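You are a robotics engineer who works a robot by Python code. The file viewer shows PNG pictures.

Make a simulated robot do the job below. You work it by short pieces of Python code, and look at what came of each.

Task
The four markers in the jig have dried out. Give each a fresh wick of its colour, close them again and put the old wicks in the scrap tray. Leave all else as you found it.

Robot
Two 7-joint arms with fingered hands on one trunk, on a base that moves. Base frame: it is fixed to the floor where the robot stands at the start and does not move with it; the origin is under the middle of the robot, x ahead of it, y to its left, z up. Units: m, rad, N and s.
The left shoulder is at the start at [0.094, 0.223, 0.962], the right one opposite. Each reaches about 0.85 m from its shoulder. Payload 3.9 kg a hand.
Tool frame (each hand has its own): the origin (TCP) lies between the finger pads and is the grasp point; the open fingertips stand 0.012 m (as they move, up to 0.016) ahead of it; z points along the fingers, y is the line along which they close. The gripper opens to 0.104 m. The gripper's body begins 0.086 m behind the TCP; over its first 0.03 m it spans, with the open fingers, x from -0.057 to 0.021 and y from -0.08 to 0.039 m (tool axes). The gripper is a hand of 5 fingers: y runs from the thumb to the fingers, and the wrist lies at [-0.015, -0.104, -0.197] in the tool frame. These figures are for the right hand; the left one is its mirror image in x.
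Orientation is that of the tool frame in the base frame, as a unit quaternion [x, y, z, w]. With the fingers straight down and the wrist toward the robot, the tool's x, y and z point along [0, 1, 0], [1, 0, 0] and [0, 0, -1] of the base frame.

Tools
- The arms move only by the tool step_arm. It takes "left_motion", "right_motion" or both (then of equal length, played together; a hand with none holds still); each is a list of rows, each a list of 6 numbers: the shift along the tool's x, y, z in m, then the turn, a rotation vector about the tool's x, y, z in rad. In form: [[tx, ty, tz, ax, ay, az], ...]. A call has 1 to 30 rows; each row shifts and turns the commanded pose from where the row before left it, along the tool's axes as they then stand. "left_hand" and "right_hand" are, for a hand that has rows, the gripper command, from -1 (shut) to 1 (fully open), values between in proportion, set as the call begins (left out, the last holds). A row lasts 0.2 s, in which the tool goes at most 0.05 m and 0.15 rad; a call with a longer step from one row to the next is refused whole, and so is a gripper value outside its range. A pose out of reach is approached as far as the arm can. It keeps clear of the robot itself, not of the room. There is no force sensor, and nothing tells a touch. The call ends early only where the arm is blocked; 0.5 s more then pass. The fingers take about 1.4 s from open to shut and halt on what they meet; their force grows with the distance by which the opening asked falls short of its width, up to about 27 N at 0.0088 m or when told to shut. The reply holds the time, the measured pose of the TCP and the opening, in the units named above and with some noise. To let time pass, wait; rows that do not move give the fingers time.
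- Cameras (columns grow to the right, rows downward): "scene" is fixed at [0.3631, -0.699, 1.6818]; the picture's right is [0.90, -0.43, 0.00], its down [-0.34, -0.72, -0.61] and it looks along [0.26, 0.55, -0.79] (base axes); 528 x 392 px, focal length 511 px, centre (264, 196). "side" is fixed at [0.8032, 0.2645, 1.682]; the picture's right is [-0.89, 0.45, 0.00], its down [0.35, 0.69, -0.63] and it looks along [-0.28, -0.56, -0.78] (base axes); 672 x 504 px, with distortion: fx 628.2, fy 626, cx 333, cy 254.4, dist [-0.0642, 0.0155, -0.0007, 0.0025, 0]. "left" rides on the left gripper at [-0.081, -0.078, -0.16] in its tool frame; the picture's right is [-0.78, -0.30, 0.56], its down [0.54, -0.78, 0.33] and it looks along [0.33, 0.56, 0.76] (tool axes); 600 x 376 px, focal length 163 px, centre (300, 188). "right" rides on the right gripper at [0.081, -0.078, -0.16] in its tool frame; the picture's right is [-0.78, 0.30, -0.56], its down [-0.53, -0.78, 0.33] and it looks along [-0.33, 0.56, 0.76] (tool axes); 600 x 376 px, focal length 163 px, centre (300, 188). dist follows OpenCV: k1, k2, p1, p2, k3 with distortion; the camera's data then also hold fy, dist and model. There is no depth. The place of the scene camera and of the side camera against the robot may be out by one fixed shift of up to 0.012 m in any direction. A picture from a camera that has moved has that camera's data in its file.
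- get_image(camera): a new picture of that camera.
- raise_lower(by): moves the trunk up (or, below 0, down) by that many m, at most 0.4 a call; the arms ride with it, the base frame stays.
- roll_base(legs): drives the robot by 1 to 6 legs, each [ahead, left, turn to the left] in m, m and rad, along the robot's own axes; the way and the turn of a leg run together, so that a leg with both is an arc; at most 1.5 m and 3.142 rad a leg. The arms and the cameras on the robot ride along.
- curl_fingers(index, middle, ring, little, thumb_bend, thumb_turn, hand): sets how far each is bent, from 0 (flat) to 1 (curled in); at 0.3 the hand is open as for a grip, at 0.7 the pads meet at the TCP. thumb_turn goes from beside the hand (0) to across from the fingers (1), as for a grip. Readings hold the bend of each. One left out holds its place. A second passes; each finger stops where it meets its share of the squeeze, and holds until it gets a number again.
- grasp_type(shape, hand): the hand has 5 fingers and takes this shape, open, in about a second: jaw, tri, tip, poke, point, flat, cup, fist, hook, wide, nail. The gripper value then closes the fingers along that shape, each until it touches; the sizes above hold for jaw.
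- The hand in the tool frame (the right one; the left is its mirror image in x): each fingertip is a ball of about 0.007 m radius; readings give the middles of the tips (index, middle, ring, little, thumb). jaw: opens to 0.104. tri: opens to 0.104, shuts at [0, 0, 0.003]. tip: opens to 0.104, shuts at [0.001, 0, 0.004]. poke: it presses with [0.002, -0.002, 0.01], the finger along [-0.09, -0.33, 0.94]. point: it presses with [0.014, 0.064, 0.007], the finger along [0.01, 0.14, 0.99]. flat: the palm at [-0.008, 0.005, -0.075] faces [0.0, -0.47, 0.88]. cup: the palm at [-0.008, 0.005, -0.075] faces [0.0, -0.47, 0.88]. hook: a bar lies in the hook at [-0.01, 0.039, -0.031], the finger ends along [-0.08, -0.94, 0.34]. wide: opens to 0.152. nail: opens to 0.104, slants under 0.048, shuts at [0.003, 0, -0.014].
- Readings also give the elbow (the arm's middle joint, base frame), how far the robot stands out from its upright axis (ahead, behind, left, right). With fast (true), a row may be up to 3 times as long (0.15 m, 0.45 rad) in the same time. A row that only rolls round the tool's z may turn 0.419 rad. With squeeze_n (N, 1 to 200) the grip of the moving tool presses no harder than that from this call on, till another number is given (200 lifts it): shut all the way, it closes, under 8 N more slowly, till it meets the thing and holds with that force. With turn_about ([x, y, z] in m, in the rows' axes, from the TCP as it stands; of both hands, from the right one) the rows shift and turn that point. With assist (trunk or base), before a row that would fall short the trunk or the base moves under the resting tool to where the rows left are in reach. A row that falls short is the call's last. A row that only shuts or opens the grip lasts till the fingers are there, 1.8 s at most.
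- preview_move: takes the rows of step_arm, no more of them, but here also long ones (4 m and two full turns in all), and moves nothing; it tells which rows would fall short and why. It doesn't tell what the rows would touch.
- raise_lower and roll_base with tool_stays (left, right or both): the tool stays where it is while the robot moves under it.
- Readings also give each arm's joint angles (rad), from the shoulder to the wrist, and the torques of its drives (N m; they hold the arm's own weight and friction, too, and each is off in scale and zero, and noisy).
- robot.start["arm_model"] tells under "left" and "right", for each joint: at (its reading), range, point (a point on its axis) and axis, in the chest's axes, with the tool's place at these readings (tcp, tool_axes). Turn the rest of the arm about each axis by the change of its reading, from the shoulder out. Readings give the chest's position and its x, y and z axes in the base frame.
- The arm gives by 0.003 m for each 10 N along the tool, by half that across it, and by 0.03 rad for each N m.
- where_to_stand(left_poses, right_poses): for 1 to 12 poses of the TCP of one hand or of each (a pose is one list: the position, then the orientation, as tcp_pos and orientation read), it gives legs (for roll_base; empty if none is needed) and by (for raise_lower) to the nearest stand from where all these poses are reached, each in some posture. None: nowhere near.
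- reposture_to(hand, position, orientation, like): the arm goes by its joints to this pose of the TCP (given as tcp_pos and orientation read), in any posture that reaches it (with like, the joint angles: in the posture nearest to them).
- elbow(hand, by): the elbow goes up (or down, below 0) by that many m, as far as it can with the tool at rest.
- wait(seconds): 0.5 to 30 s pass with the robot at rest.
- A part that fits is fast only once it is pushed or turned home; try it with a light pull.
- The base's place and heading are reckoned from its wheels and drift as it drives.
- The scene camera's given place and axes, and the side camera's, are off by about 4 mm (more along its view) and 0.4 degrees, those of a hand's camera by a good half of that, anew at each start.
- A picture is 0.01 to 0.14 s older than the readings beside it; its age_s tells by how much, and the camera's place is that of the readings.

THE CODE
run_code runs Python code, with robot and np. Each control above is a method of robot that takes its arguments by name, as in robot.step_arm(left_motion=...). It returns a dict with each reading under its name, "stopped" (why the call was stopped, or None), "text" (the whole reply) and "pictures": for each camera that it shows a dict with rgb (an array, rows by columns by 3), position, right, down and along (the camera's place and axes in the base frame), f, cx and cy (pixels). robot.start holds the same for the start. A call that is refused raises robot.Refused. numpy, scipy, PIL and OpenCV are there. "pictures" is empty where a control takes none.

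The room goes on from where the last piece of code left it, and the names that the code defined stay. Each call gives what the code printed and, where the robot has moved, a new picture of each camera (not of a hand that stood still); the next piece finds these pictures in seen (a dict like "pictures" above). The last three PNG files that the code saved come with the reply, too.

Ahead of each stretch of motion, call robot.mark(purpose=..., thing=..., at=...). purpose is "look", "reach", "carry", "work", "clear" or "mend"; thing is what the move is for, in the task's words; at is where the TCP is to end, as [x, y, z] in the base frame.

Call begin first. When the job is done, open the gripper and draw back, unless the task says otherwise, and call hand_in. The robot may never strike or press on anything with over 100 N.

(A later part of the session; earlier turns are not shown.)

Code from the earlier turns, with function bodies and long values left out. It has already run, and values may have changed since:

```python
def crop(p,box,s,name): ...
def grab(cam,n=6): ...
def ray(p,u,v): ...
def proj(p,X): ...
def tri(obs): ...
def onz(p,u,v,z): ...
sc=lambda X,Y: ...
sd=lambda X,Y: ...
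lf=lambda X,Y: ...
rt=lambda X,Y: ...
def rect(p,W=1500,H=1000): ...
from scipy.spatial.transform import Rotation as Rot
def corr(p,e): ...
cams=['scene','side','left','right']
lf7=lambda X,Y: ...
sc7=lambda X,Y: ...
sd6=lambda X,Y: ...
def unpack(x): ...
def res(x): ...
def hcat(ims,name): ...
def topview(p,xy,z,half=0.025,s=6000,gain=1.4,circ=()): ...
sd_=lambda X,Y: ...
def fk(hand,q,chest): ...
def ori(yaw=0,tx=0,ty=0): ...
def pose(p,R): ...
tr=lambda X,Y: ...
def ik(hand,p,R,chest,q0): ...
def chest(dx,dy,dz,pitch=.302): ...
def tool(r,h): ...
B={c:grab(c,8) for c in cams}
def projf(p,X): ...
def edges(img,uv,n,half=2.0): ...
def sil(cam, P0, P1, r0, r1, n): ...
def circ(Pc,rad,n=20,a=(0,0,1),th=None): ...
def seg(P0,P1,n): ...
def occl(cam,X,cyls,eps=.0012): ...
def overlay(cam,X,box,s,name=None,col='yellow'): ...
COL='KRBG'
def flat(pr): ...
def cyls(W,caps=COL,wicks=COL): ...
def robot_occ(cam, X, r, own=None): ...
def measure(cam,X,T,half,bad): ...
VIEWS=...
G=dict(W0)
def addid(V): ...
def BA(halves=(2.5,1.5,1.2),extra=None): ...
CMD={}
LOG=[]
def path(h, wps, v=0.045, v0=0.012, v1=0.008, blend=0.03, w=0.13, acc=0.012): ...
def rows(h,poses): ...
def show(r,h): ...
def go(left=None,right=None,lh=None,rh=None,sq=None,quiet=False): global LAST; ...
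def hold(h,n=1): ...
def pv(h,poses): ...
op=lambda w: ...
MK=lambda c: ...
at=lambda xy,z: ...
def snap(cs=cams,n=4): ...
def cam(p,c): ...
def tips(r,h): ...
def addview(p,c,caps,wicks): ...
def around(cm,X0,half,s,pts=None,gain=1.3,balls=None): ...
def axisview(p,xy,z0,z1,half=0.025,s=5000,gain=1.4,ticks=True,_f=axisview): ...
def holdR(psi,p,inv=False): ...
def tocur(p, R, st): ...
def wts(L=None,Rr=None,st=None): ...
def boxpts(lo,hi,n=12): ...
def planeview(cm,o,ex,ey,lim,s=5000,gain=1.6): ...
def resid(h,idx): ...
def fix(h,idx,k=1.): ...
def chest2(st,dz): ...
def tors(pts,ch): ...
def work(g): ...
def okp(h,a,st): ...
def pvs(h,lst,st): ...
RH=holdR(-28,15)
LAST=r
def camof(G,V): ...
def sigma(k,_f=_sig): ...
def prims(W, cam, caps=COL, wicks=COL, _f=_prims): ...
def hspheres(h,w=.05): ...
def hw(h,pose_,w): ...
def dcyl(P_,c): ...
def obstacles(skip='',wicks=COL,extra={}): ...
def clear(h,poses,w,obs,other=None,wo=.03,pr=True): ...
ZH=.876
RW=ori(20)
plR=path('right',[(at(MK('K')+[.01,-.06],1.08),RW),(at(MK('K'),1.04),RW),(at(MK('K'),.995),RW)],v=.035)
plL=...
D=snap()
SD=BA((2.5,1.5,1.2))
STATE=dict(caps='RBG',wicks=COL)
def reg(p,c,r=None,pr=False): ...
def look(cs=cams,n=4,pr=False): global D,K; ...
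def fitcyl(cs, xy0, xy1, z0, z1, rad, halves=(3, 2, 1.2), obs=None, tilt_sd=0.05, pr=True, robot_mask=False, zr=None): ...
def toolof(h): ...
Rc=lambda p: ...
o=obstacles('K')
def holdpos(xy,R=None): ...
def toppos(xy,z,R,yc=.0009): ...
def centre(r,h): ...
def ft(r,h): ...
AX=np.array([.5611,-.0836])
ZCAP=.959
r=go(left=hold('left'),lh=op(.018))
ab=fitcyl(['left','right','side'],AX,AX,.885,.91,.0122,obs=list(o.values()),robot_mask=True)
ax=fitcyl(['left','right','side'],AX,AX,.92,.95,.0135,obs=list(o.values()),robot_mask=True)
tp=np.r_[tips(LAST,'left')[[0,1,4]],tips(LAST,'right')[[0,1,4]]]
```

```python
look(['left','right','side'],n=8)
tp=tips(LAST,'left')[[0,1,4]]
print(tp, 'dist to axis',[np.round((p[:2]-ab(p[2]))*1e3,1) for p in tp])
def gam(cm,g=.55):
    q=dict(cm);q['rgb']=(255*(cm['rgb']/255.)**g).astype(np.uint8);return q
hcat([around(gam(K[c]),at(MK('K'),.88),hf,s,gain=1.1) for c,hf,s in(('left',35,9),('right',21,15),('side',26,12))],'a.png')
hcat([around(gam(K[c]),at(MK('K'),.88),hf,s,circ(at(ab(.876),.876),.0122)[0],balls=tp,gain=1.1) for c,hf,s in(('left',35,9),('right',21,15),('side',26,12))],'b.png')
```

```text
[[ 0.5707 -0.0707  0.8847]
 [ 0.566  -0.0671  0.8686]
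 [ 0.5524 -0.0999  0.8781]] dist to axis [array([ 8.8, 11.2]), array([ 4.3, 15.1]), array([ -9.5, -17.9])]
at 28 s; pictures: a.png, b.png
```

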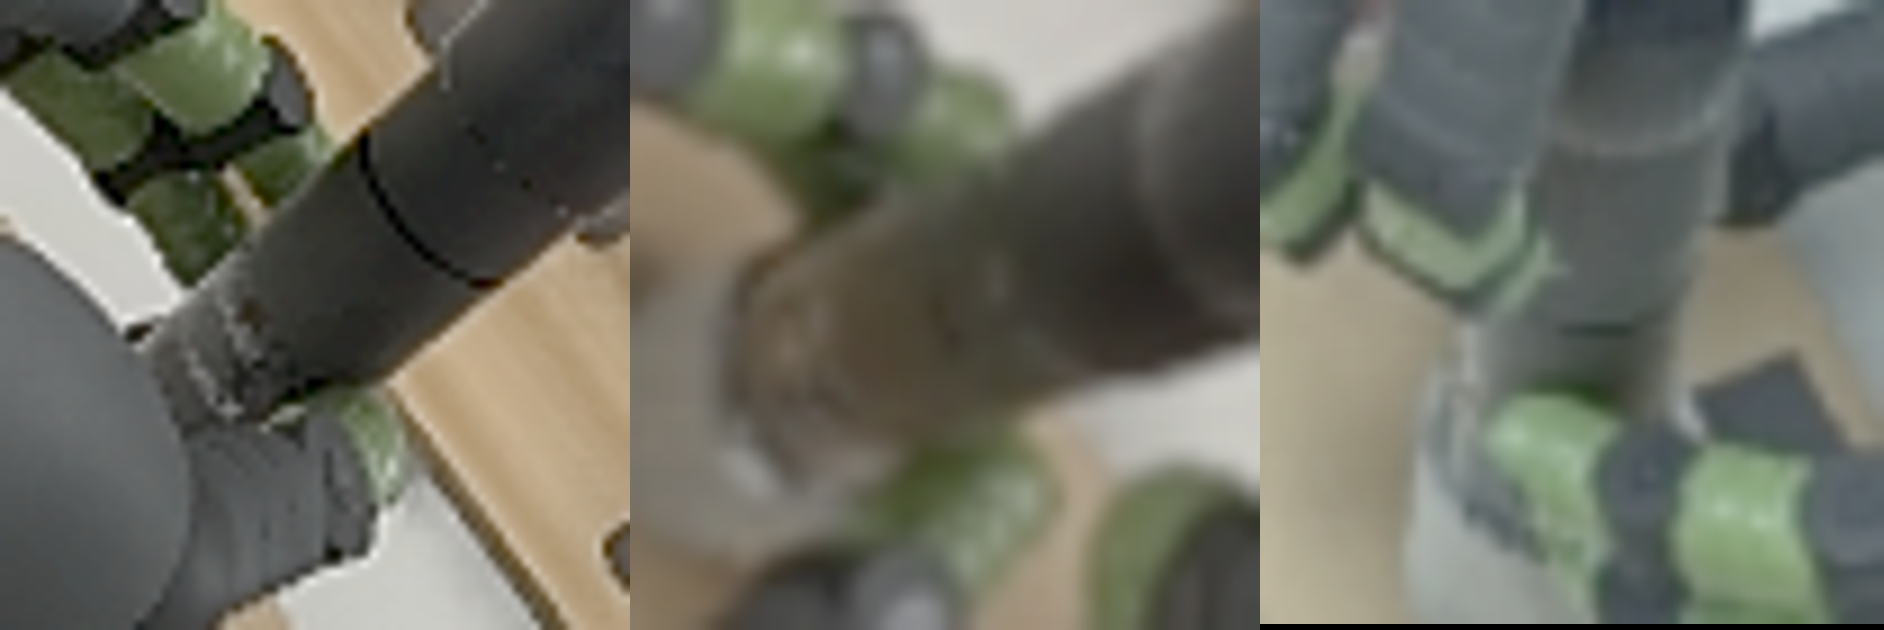

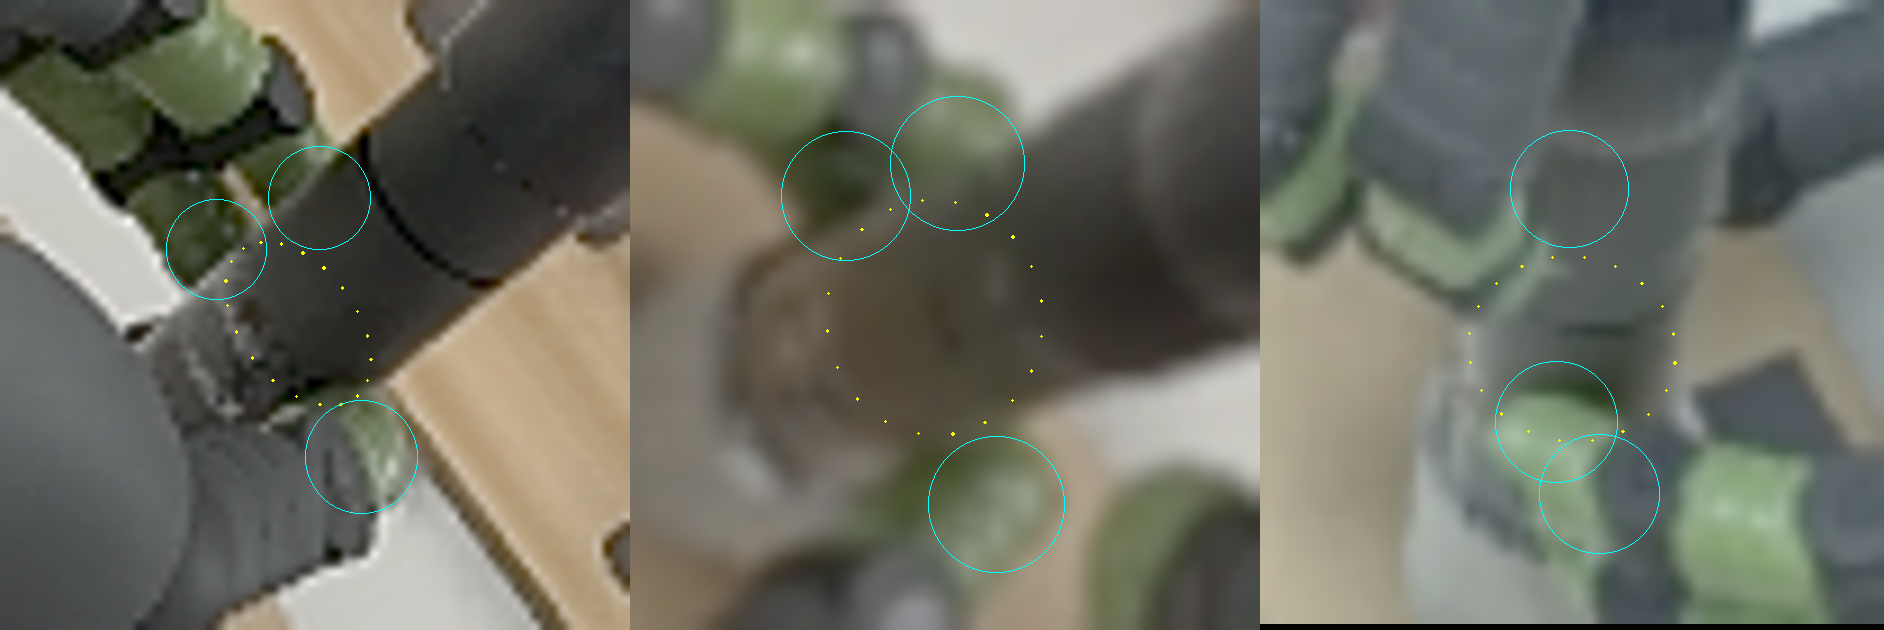

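```python
PAIRS={h:[(V['p'],tool(V['r'],h)) for V in VIEWS if V['c']==h] for h in('left','right')}
MOUNT={}
def mount():
    for h in PAIRS:
        t=np.array([R_.T@(p['position']-P_) for p,(P_,R_) in PAIRS[h]]);Rm=Rot.from_matrix([R_.T@Rc(corr(p,np.zeros(6))) for p,(P_,R_) in PAIRS[h]]).mean().as_matrix()
        e=np.array([G['E%s%d'%(h,i)] for i in range(6)]);MOUNT[h]=(t.mean(0)+Rm@e[:3],Rm@Rot.from_rotvec(e[3:]).as_matrix())
mount()
def herr(h):
    P_,R_=toolof(h);print(' cam-based',h,'err mm',np.round((P_-CMD[h][0])*1e3,1),'rot',np.round(Rot.from_matrix(R_@CMD[h][1].T).as_rotvec()*1e3,1));return P_-CMD[h][0]
herr('left');herr('right')
r=go(left=path('left',[(CMD['left'][0]-.0019*RH[:,1],RH)]));ft(r,'left');show(r,'right')
look(['left','right','side'],pr=True);herr('left');herr('right')
for h in PAIRS:PAIRS[h].append((D[h],tool(LAST,h)))
ab=fitcyl(['left','right','side'],AX,AX,.885,.91,.0122,obs=list(o.values()),robot_mask=True)
ax=fitcyl(['left','right','side'],AX,AX,.92,.95,.0135,obs=list(o.values()),robot_mask=True)
```

```text
cam-based left err mm [0.6 1.  0.9] rot [ 4.4  2.  -3.5]
 cam-based right err mm [-0.6 -0.1  0.1] rot [1.8 0.2 2.9]
left t 28.5 tcp [ 0.5581 -0.0819  0.8765] err mm [ 0.5  1.  -0.4] rot mrad [ 3.  4. -1.] w 0.0225 stopped None
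left tips mm [[-7.8, 16.4, 4.5], [8.2, 15.8, 3.4], [0.2, -19.9, 2.3]] w 0.0225 circle  tq [5.78, -0.27, 4.08, 4.33, -0.9, 0.57, 0.0]
right t 28.5 tcp [ 0.5591 -0.0825  0.96  ] err mm [-1.2  1.6  1. ] rot mrad [ 1.  2. -1.] w 0.0495 stopped None
reg left 138 [-0.3  0.5 -0.3 -0.9  0.5  0.6] 0.21
reg right 90 [ 0.3 -0.2 -0.  -0.7  0.7  0.1] 0.14
 cam-based left err mm [0.6 2.  0. ] rot [ 2.4  0.7 -3. ]
 cam-based right err mm [-0.6  0.1  0. ] rot [1.7 0.4 3. ]
axis z0.885 [ 0.5606 -0.0827] z0.910 [ 0.5603 -0.0822] r 0.0125 tilt mrad [-12.  18.] sd [0.5 0.3 0.5 0.2] {'left': (18, 0.08), 'right': (16, 0.07), 'side': (11, 0.36)}
axis z0.920 [ 0.5577 -0.0826] z0.950 [ 0.5585 -0.0811] r 0.0137 tilt mrad [29. 52.] sd [0.4 0.3 0.6 0.2] {'left': (15, 0.29), 'right': (15, 0.18), 'side': (11, 0.14)}
at 28 s; pictures: scene, left, side
```

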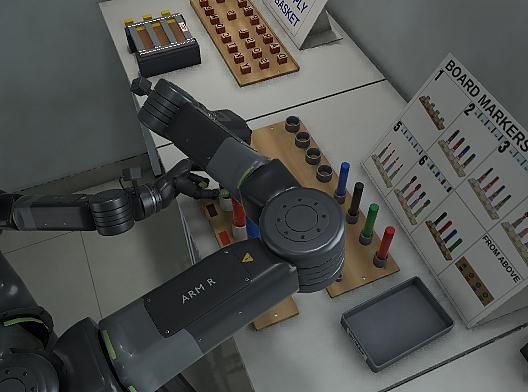

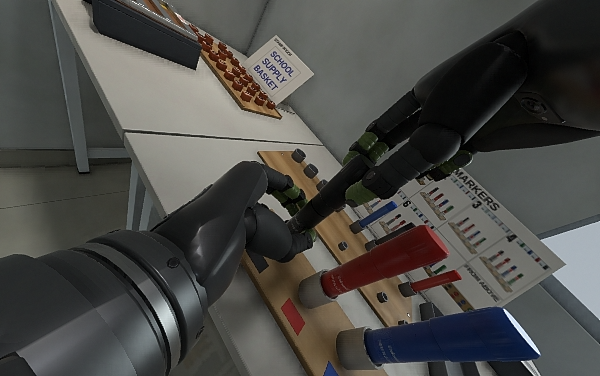

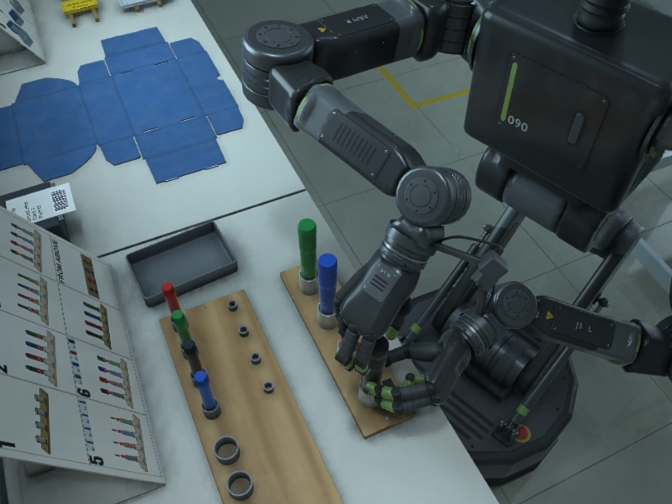

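```python
def ov(c,X0,hf,s,pts,balls=None): return around(gam(K[c]),X0,hf,s,pts,gain=1.1,balls=balls)
def cylpts(c,xy0,xy1,z0,z1,rad): return np.r_[sil(K[c],at(xy0,z0),at(xy1,z1),rad,rad,10)[0],circ(at(xy1,z1),rad,16)[0]]
g0=np.array([.5603,-.0822]);g1=np.array([.560,-.0813])
hcat([ov(c,at(g1,.945),hf,s,cylpts(c,g0,g1,.917,.971,.0137)) for c,hf,s in(('left',53,6),('right',26,12),('side',26,12))],'a.png')
hcat([axisview(gam(K[c]),g1,.86,1.0,half=.03,s=6000,gain=1.1) for c in('left','right','side')],'b.png')
```

```text
at 28 s; pictures: a.png, b.png
```

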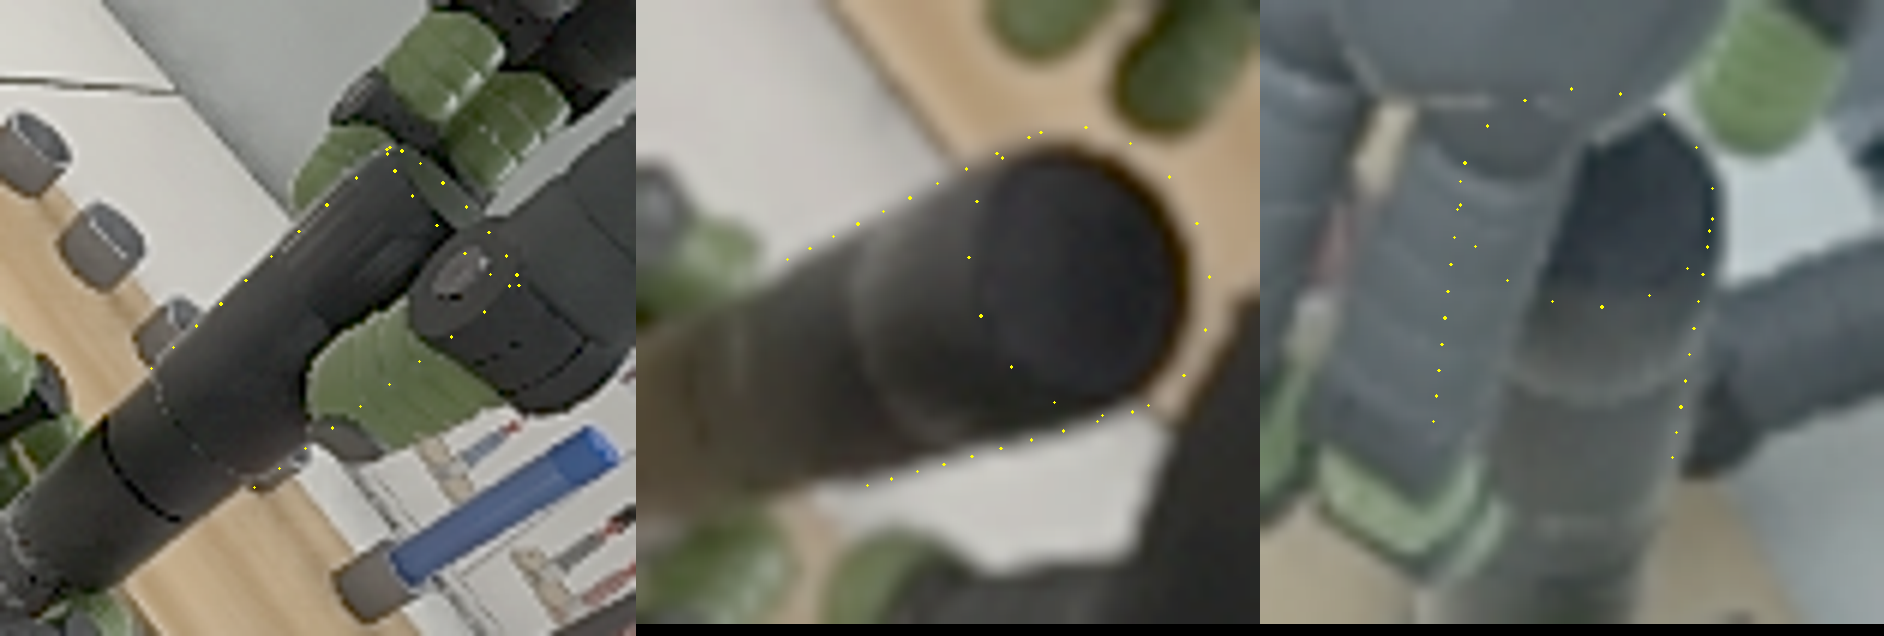

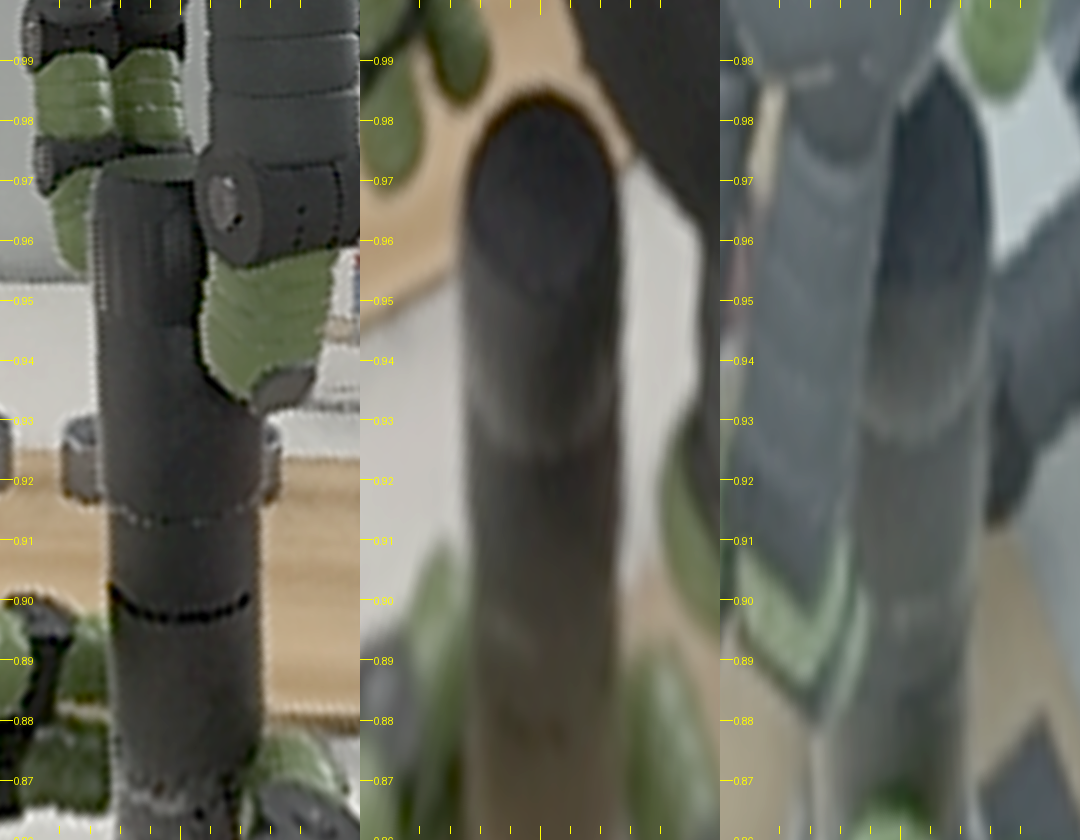

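```python
r=go(right=path('right',[(toppos([.5595,-.0816],ZCAP,RW),RW)]))
r=go(right=hold('right'),rh=op(.0195));ft(r,'right')
robot.mark(purpose="work",thing="cap of the black marker",at=(CMD['right'][0]+[0,0,.012]).tolist())
r=go(right=path('right',[(CMD['right'][0]+[0,0,.012],RW)],v=.004,v0=.003,v1=.004));ft(r,'right');ft(r,'left')
look(['left','right','side'])
hcat([axisview(gam(K[c]),g1,.84,1.0,half=.03,s=6000,gain=1.1) for c in('left','right','side')],'b.png')
```

```text
right t 29.2 tcp [ 0.558  -0.081   0.9604] err mm [-0.7  1.1  1.4] rot mrad [ 1.  2. -1.] w 0.0495 stopped None
right t 30.8 tcp [ 0.558  -0.081   0.9604] err mm [-0.7  1.1  1.4] rot mrad [ 1.  2. -1.] w 0.0227 stopped None
right tips mm [[7.7, 17.9, 2.7], [-9.8, 18.6, 2.8], [0.5, -17.4, 2.5]] w 0.0227 circle (array([-1.7,  1.4]), 19.0) tq [16.55, -0.05, 6.33, 0.4, -1.15, -0.07, -0.01]
right t 32.9 tcp [ 0.5576 -0.0811  0.9709] err mm [-1.1  1.  -0.1] rot mrad [ 1.  2. -1.] w 0.0236 stopped None
right tips mm [[7.7, 17.9, 2.7], [-9.2, 19.4, 2.9], [0.0, -17.5, 2.3]] w 0.0236 circle (array([-2.3,  1.5]), 19.2) tq [16.44, -0.58, 6.32, 0.38, -1.13, -0.05, 0.02]
left tips mm [[-8.0, 14.9, 3.8], [9.4, 14.7, 3.4], [-1.1, -20.4, 2.4]] w 0.019 circle  tq [4.69, -0.16, 3.36, 4.9, -0.97, 0.68, 0.07]
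at 33 s; pictures: scene, right, left, side, b.png
```

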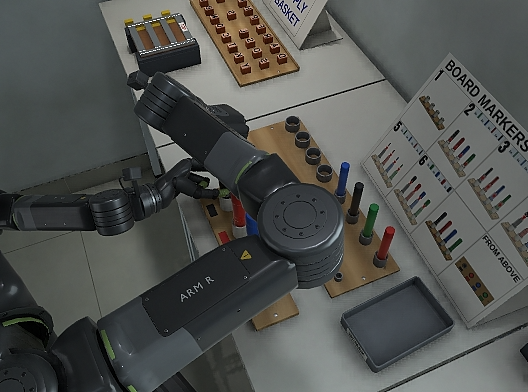

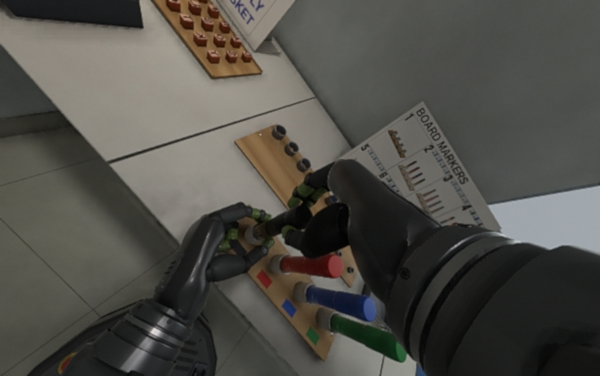

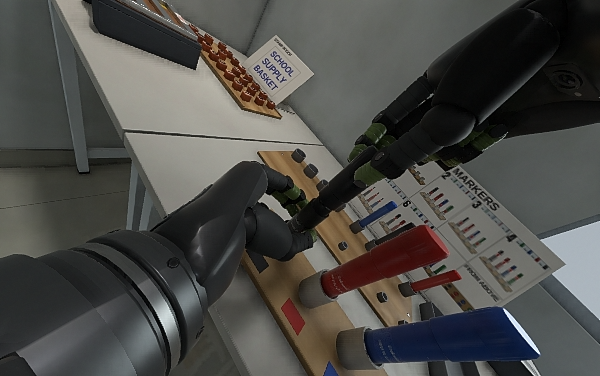

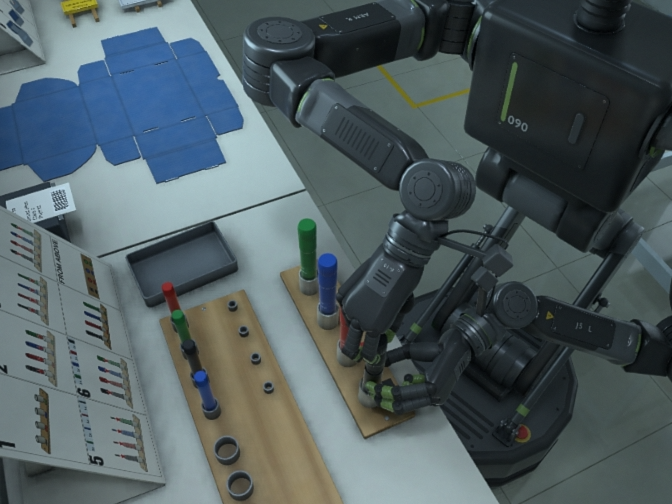

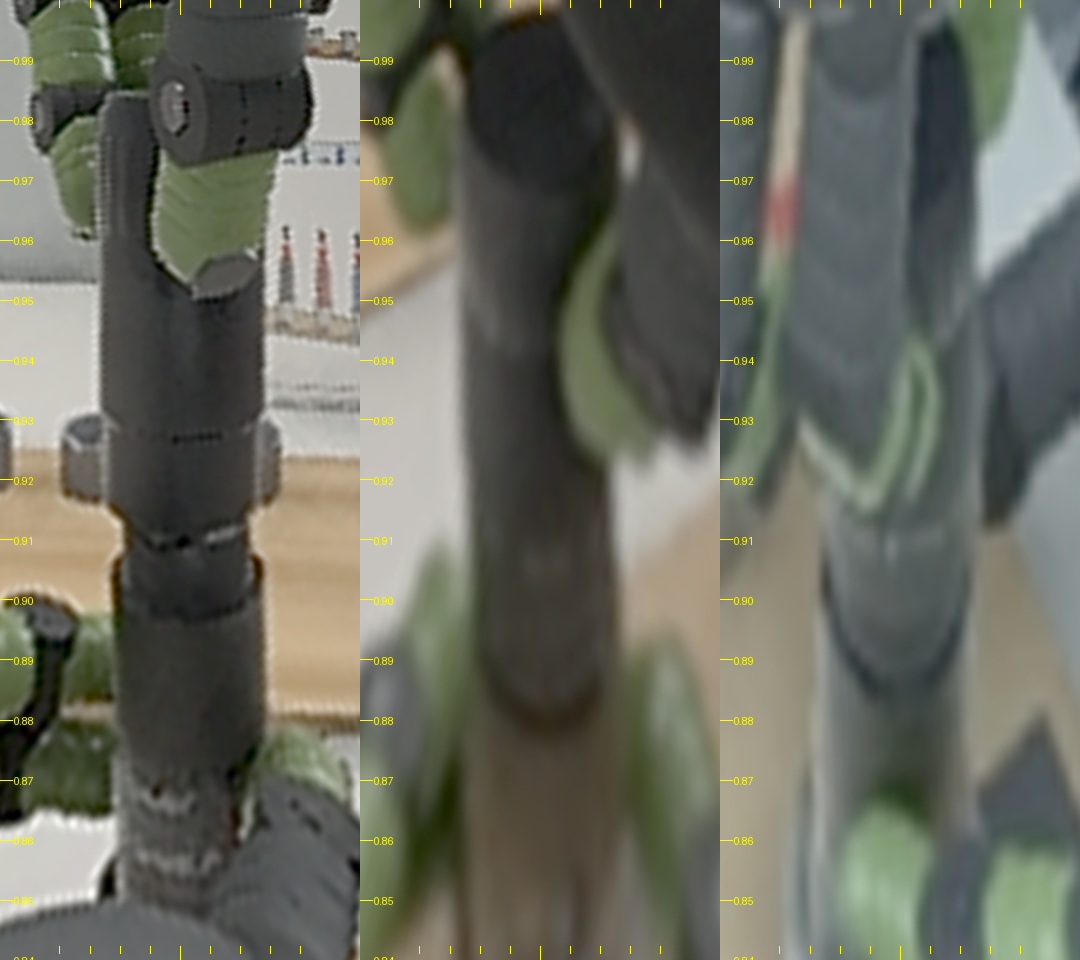

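```python
HEADPOSE=[CMD['right'][0]-[0,0,.012],RW]
r=go(right=path('right',[(CMD['right'][0]+[0,0,.04],RW)],v=.012,v0=.006));ft(r,'right');ft(r,'left')
look(['left','right','side'])
hcat([axisview(gam(K[c]),g1,.86,1.03,half=.03,s=6000,gain=1.1) for c in('left','right','side')],'b.png')
```

```text
right t 34.1 tcp [ 0.557  -0.0807  1.0105] err mm [-1.7  1.4 -0.5] rot mrad [ 1.  2. -1.] w 0.0234 stopped None
right tips mm [[7.7, 17.9, 2.7], [-9.3, 18.5, 3.4], [0.0, -17.5, 2.3]] w 0.0234 circle (array([-1.4,  1.3]), 18.9) tq [16.8, -0.4, 6.24, -0.08, -1.0, -0.03, -0.04]
left tips mm [[-9.1, 15.2, 3.6], [9.4, 14.7, 3.4], [-0.4, -21.7, 2.5]] w 0.0196 circle  tq [5.27, 0.6, 3.72, 4.77, -1.07, 0.71, 0.03]
at 34 s; pictures: scene, right, side, b.png
```

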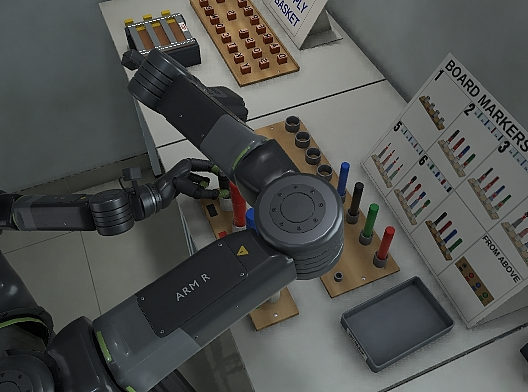

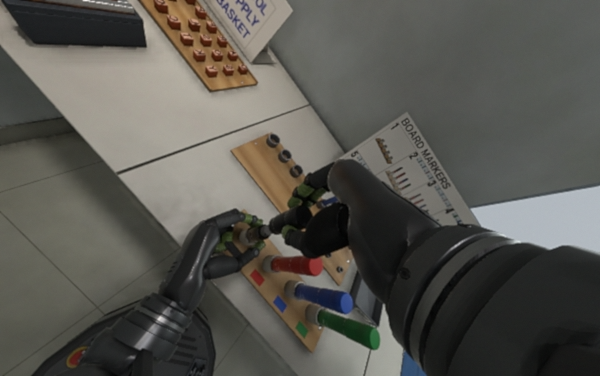

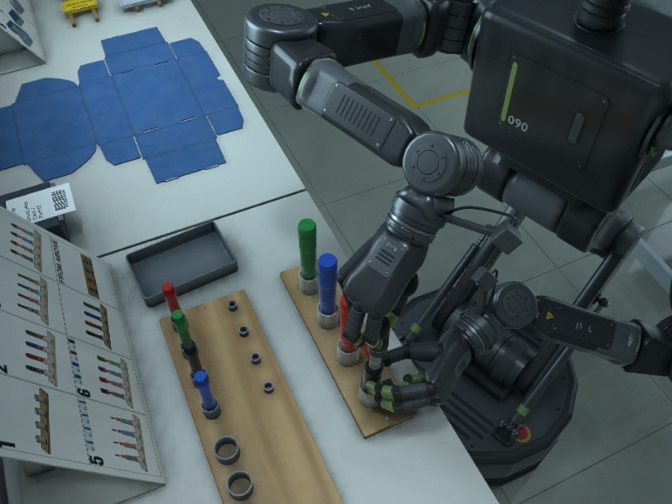

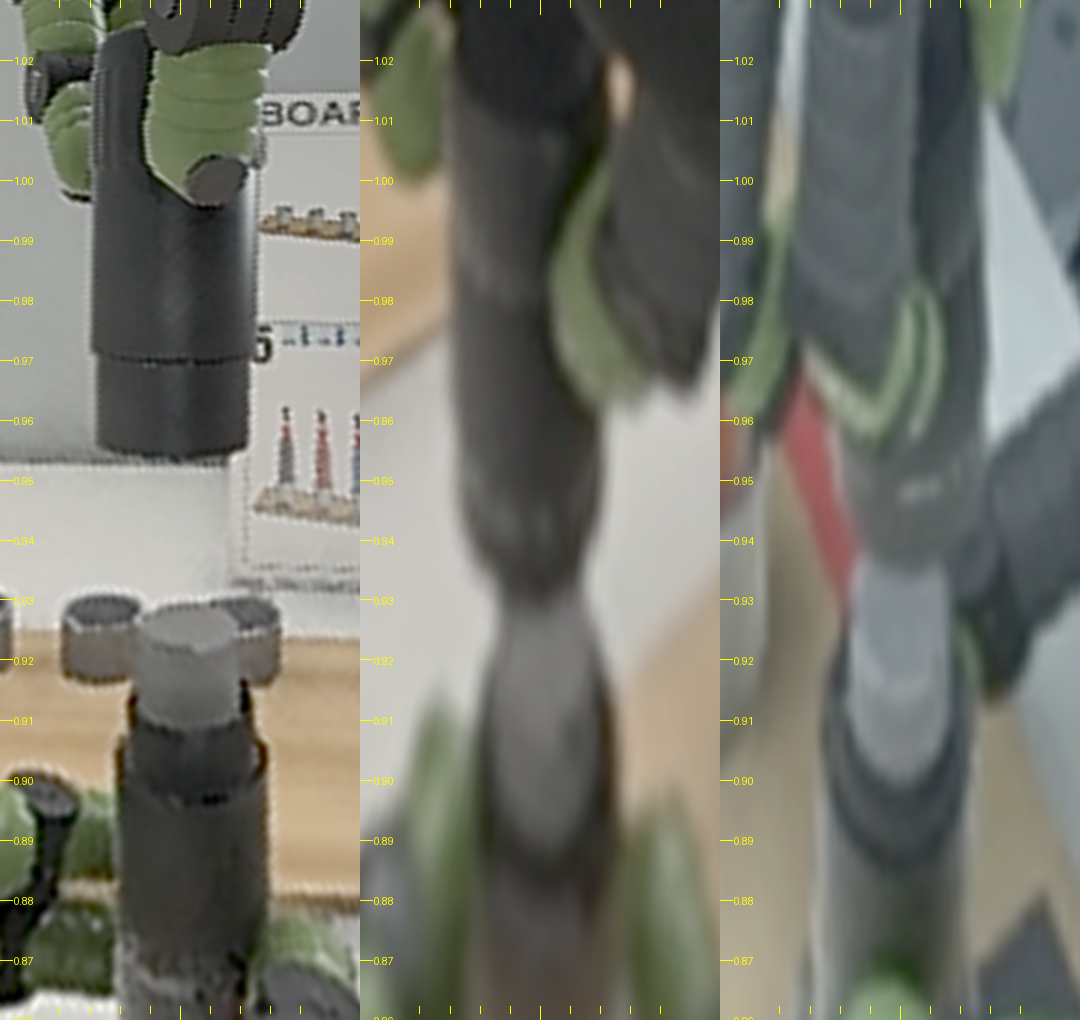

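```python
herr('right');show(LAST,'right')
hx=fitcyl(['left','right','side'],[.559,-.080],[.559,-.080],.974,.998,.0135,zr={'right':(.972,.985),'side':(.972,.985)})
hc=fitcyl(['left','right','side'],[.559,-.080],[.559,-.080],.957,.968,.0123,tilt_sd=.01)
wx=fitcyl(['left','right','side'],[.560,-.082],[.560,-.082],.915,.924,.0082,tilt_sd=.01)
nx=fitcyl(['left','right','side'],[.560,-.082],[.560,-.082],.904,.911,.0103,tilt_sd=.01)
print({k:round(G[k],4) for k in G if k[0] in 'Lw' or k in('tz','capz')})
L3=np.array([G['Lx3'],G['Ly3']]);WK=lambda c:np.array([G['wx'+c],G['wy'+c]])
for g in(10,20,30,40): clear('right',[(at(L3,z),ori(g)) for z in(.86,.88,.9,.92)],.045,obstacles())
hcat([axisview(gam(K[c]),hx(.97),.94,1.03,half=.025,s=7000,gain=1.1) for c in('left','right','side')]+[topview(K['side'],L3,.827,circ=[.0155,.018]),topview(cam(B['scene'],'scene'),L3,.827,circ=[.0155,.018])],'b.png')
```

```text
cam-based right err mm [-1.6  2.5 -0. ] rot [-0.4  1.6  1.1]
right t 34.1 tcp [ 0.557  -0.0807  1.0105] err mm [-1.7  1.4 -0.5] rot mrad [ 1.  2. -1.] w 0.0234 stopped None
axis z0.974 [ 0.5596 -0.0801] z0.998 [ 0.5605 -0.0809] r 0.0138 tilt mrad [ 39. -32.] sd [0.2 0.2 0.7 0.2] {'left': (24, 0.1), 'right': (16, 0.13), 'side': (17, 0.09)}
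axis z0.957 [ 0.5601 -0.08  ] z0.968 [ 0.5601 -0.08  ] r 0.0127 tilt mrad [ 1. -0.] sd [0.2 0.1 0.2 0.1] {'left': (24, 0.09), 'right': (24, 0.27), 'side': (24, 0.41)}
axis z0.915 [ 0.5591 -0.0828] z0.924 [ 0.5591 -0.0828] r 0.0083 tilt mrad [ 0. -1.] sd [0.2 0.2 0.2 0.2] {'left': (14, 0.11), 'right': (11, 0.87), 'side': (24, 0.07)}
axis z0.904 [ 0.5604 -0.0827] z0.911 [ 0.5604 -0.0827] r 0.0118 tilt mrad [ 0. -0.] sd [0.2 0.1 0.2 0.1] {'left': (15, 0.44), 'right': (24, 0.17), 'side': (22, 0.3)}
{'wxK': np.float64(0.778), 'wyK': np.float64(-0.2243), 'wxR': np.float64(0.774), 'wyR': np.float64(-0.3343), 'wxB': np.float64(0.7801), 'wyB': np.float64(-0.1694), 'wxG': np.float64(0.776), 'wyG': np.float64(-0.2794), 'Lx0': np.float64(0.7888), 'Ly0': np.float64(0.0657), 'Lx1': np.float64(0.7867), 'Ly1': np.float64(0.0108), 'Lx2': np.float64(0.784), 'Ly2': np.float64(-0.0445), 'Lx3': np.float64(0.7822), 'Ly3': np.float64(-0.0995), 'capz': np.float64(0.9708), 'tz': np.float64(0.8103), 'wz': np.float64(0.9186), 'wr': np.float64(0.0079), 'Lz': np.float64(0.825), 'Lr': np.float64(0.0172), 'wsr': np.float64(0.013)}
right 4 rows; clearance mm [('wickB', 15, 0), ('table', 40, 0), ('wickK', 66, 0), ('markerR', 85, 0)]
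right 4 rows; clearance mm [('wickB', 17, 0), ('table', 40, 0), ('wickK', 67, 0), ('markerR', 88, 0)]
right 4 rows; clearance mm [('wickB', 21, 0), ('table', 40, 0), ('wickK', 67, 0), ('markerK', 86, 0)]
right 4 rows; clearance mm [('wickB', 25, 0), ('table', 40, 0), ('wickK', 65, 0), ('markerK', 82, 0)]
at 34 s; pictures: b.png
```

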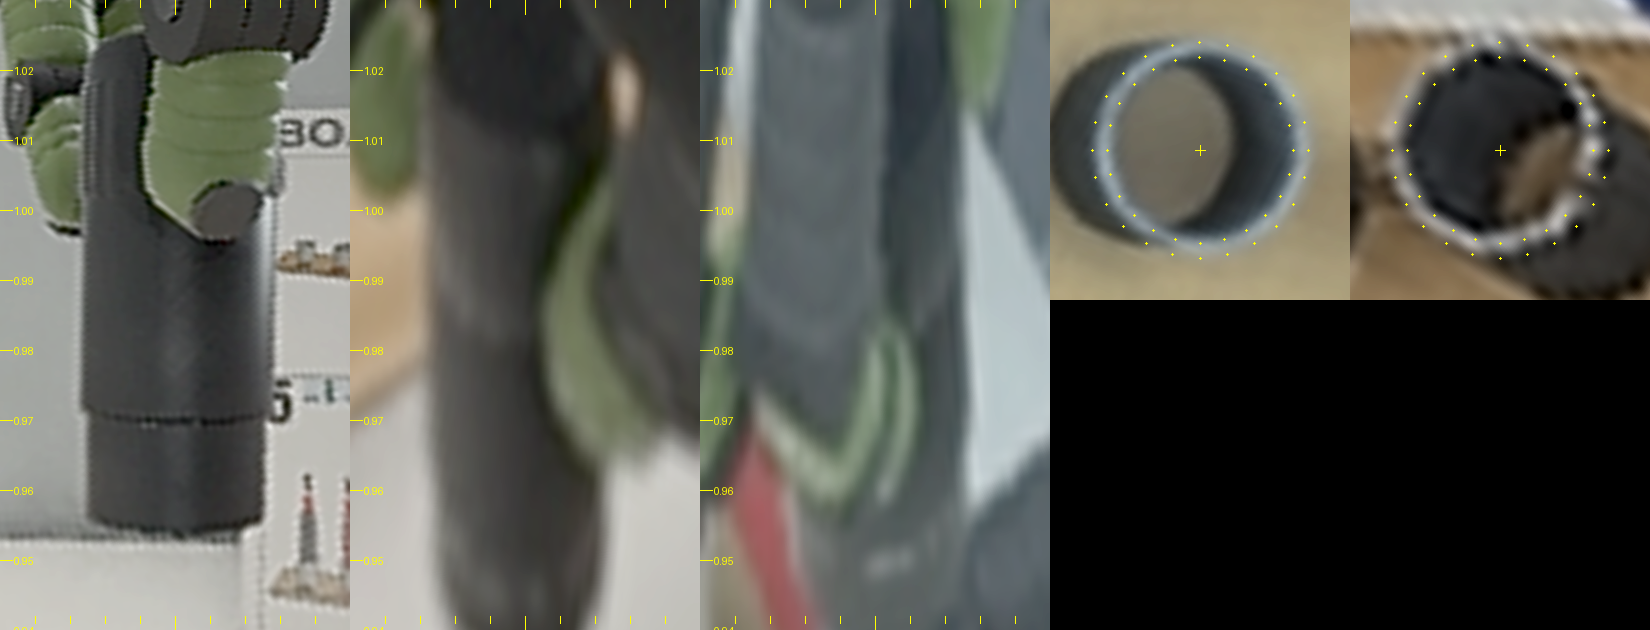

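```python
fix('right',range(3,len(LOG)))
L3=np.array([.7827,-.0997]);OFFCAP=np.array([-.001,.0027,0])
def tcpfor(xy,z,R,off): return at(xy,z)-R@off
pl=path('right',[(tcpfor(L3,.975,RW,OFFCAP),RW),(tcpfor(L3,.893,RW,OFFCAP),RW)],blend=.04)
clear('right',pl,.024,obstacles('K'));pv('right',pl)
robot.mark(purpose="carry",thing="cap and collar of the black marker",at=tcpfor(L3,.86,RW,OFFCAP).tolist())
r=go(right=pl);ft(r,'right')
look(pr=True);herr('right')
hx=fitcyl(['left','right','side'],L3,L3,.856,.875,.0137,tilt_sd=.02,robot_mask=False)
hcat([axisview(gam(K[c]),L3,.79,.92,half=.025,s=7000,gain=1.1) for c in cams],'b.png')
```

```text
fix right [-1.1  1.3  0.8] [ 1.1  1.6 -0.9] sd [0.3 0.2 0.7]
right 9 rows; clearance mm [('wickB', 25, 8), ('markerR', 58, 1), ('table', 74, 8), ('wickK', 75, 8)]
every row is in reach
right fingertips at the last pose, as now bent (base frame): [[0.793, -0.087, 0.891], [0.801, -0.102, 0.89], [0.785, -0.125, 0.959], [0.788, -0.136, 0.965], [0.763, -0.106, 0.891]]
right t 36.4 tcp [ 0.7794 -0.1001  0.8922] err mm [-0.4 -0.4 -0.8] rot mrad [-5. -4.  2.] w 0.0225 stopped None
right tips mm [[8.9, 17.1, 3.8], [-9.1, 19.3, 3.2], [-0.6, -17.8, 3.2]] w 0.0225 circle (array([-2.2,  1.4]), 19.2) tq [20.82, -0.3, 5.14, 0.83, -0.81, -0.44, 0.07]
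reg left 137 [-0.2  0.6 -0.1 -0.8  0.5  0.5] 0.23
reg right 22 [ 0.3 -0.6  0.5  1.1  0.6 -0.1] 0.46
 cam-based right err mm [-0.9 -0.3  1.5] rot [-5.1 -5.   5.1]
axis z0.856 [ 0.7827 -0.1012] z0.875 [ 0.7826 -0.1009] r 0.0134 tilt mrad [-3. 12.] sd [0.3 0.2 0.3 0.2] {'left': (24, 0.04), 'right': (16, 0.17), 'side': (12, 0.26)}
at 36 s; pictures: scene, right, side, b.png
```

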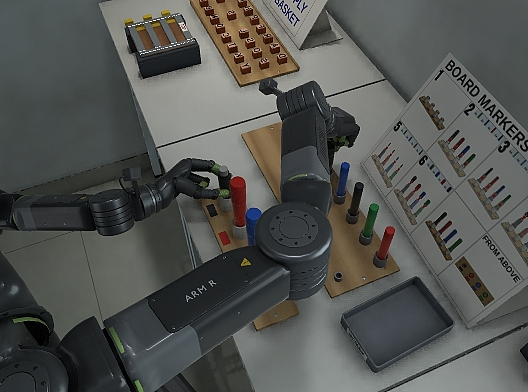

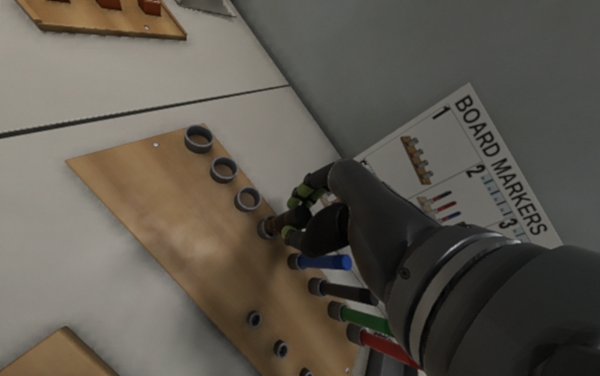

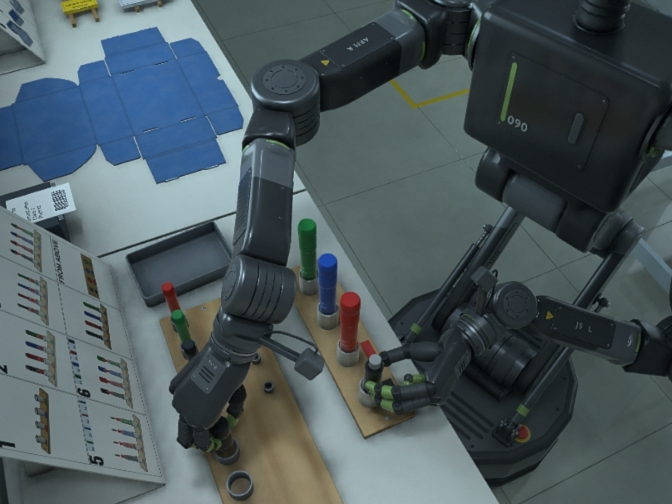

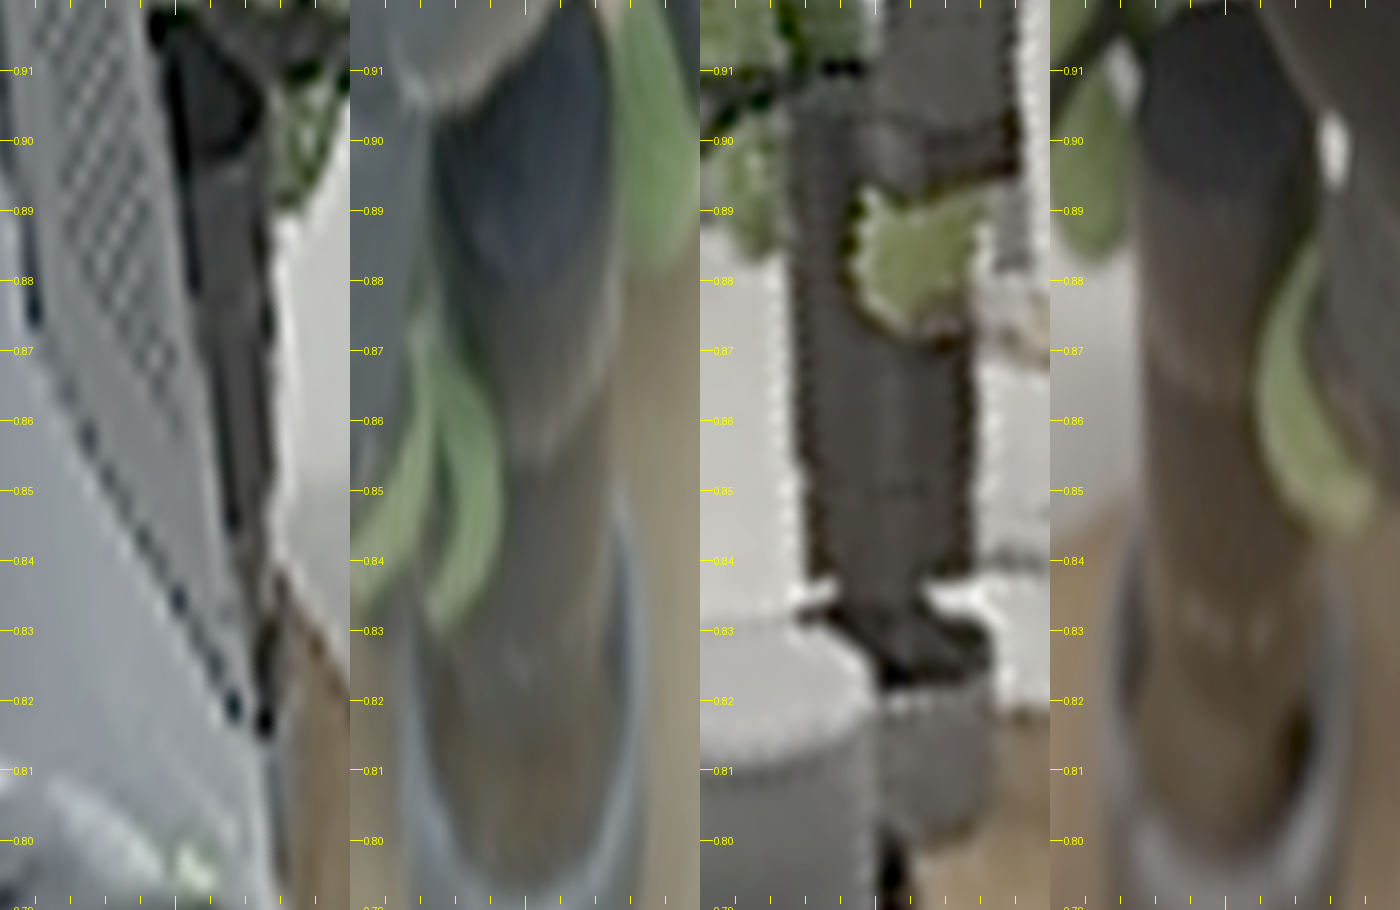

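```python
PARK=CMD['right'][0].copy()+[0,.0012,0];PARK[2]=.8597
r=go(right=path('right',[(at(PARK,.884),RW),(PARK,RW)],v=.012,v0=.006,v1=.004));ft(r,'right')
robot.mark(purpose="clear",thing="cap and collar of the black marker",at=at(PARK,.90).tolist())
r=go(right=hold('right'),rh=op(.04))
OFFW=np.array([-.0005,.003,0]);W1=np.array([.5592,-.0828])
pl=path('right',[(at(PARK,.965),RW),(tcpfor(W1,.985,RW,OFFW),RW),(tcpfor(W1,.945,RW,OFFW),RW)],blend=.035)
clear('right',pl,.04,obstacles('K',extra={'head':(*L3,.8,.873,.014),'old':(*W1,.8,.927,.0125)}))
robot.mark(purpose="reach",thing="old wick of the black marker",at=tcpfor(W1,.922,RW,OFFW).tolist())
r=go(right=pl,rh=op(.034))
look(pr=True);herr('right')
wx=fitcyl(['left','right','side'],W1,W1,.915,.924,.0082,tilt_sd=.01,robot_mask=True)
hcat([axisview(gam(K[c]),W1,.88,.97,half=.025,s=7000,gain=1.1) for c in('left','right','side')]+[axisview(gam(K[c]),L3,.79,.89,half=.025,s=7000,gain=1.1) for c in('side','right')],'b.png')
```

```text
right t 37.8 tcp [ 0.7806 -0.0994  0.859 ] err mm [ 0.8 -0.9 -0.7] rot mrad [-8. -1.  5.] w 0.0224 stopped None
right tips mm [[9.7, 15.8, 3.8], [-9.2, 17.3, 3.0], [-0.6, -17.8, 3.2]] w 0.0224 circle (array([-1. ,  0.7]), 18.5) tq [21.24, -0.32, 5.0, 0.94, -0.81, -0.43, 0.04]
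right t 39.5 tcp [ 0.7808 -0.0996  0.8594] err mm [ 1.  -1.1 -0.3] rot mrad [-7. -3.  4.] w 0.0411 stopped None
right 11 rows; clearance mm [('head', 4, 0), ('old', 12, 10), ('wickB', 20, 0), ('markerR', 23, 10)]
right t 42.3 tcp [ 0.5552 -0.0849  0.9458] err mm [-1.  -1.5  0.8] rot mrad [-6. -5.  4.] w 0.0334 stopped None
reg left 137 [-0.2  0.6 -0.3 -0.6  0.3  0.8] 0.22
reg right 83 [ 0.1  0.   0.1 -0.4  0.5  0.3] 0.1
 cam-based right err mm [-0.8 -0.5 -0.4] rot [-5.  -4.1  4.1]
axis z0.915 [ 0.5591 -0.0821] z0.924 [ 0.5591 -0.0821] r 0.0089 tilt mrad [ 1. -1.] sd [0.8 0.3 0.8 0.3] {'left': (8, 0.42), 'right': (23, 0.56), 'side': (0, None)}
at 42 s; pictures: scene, right, side, b.png
```

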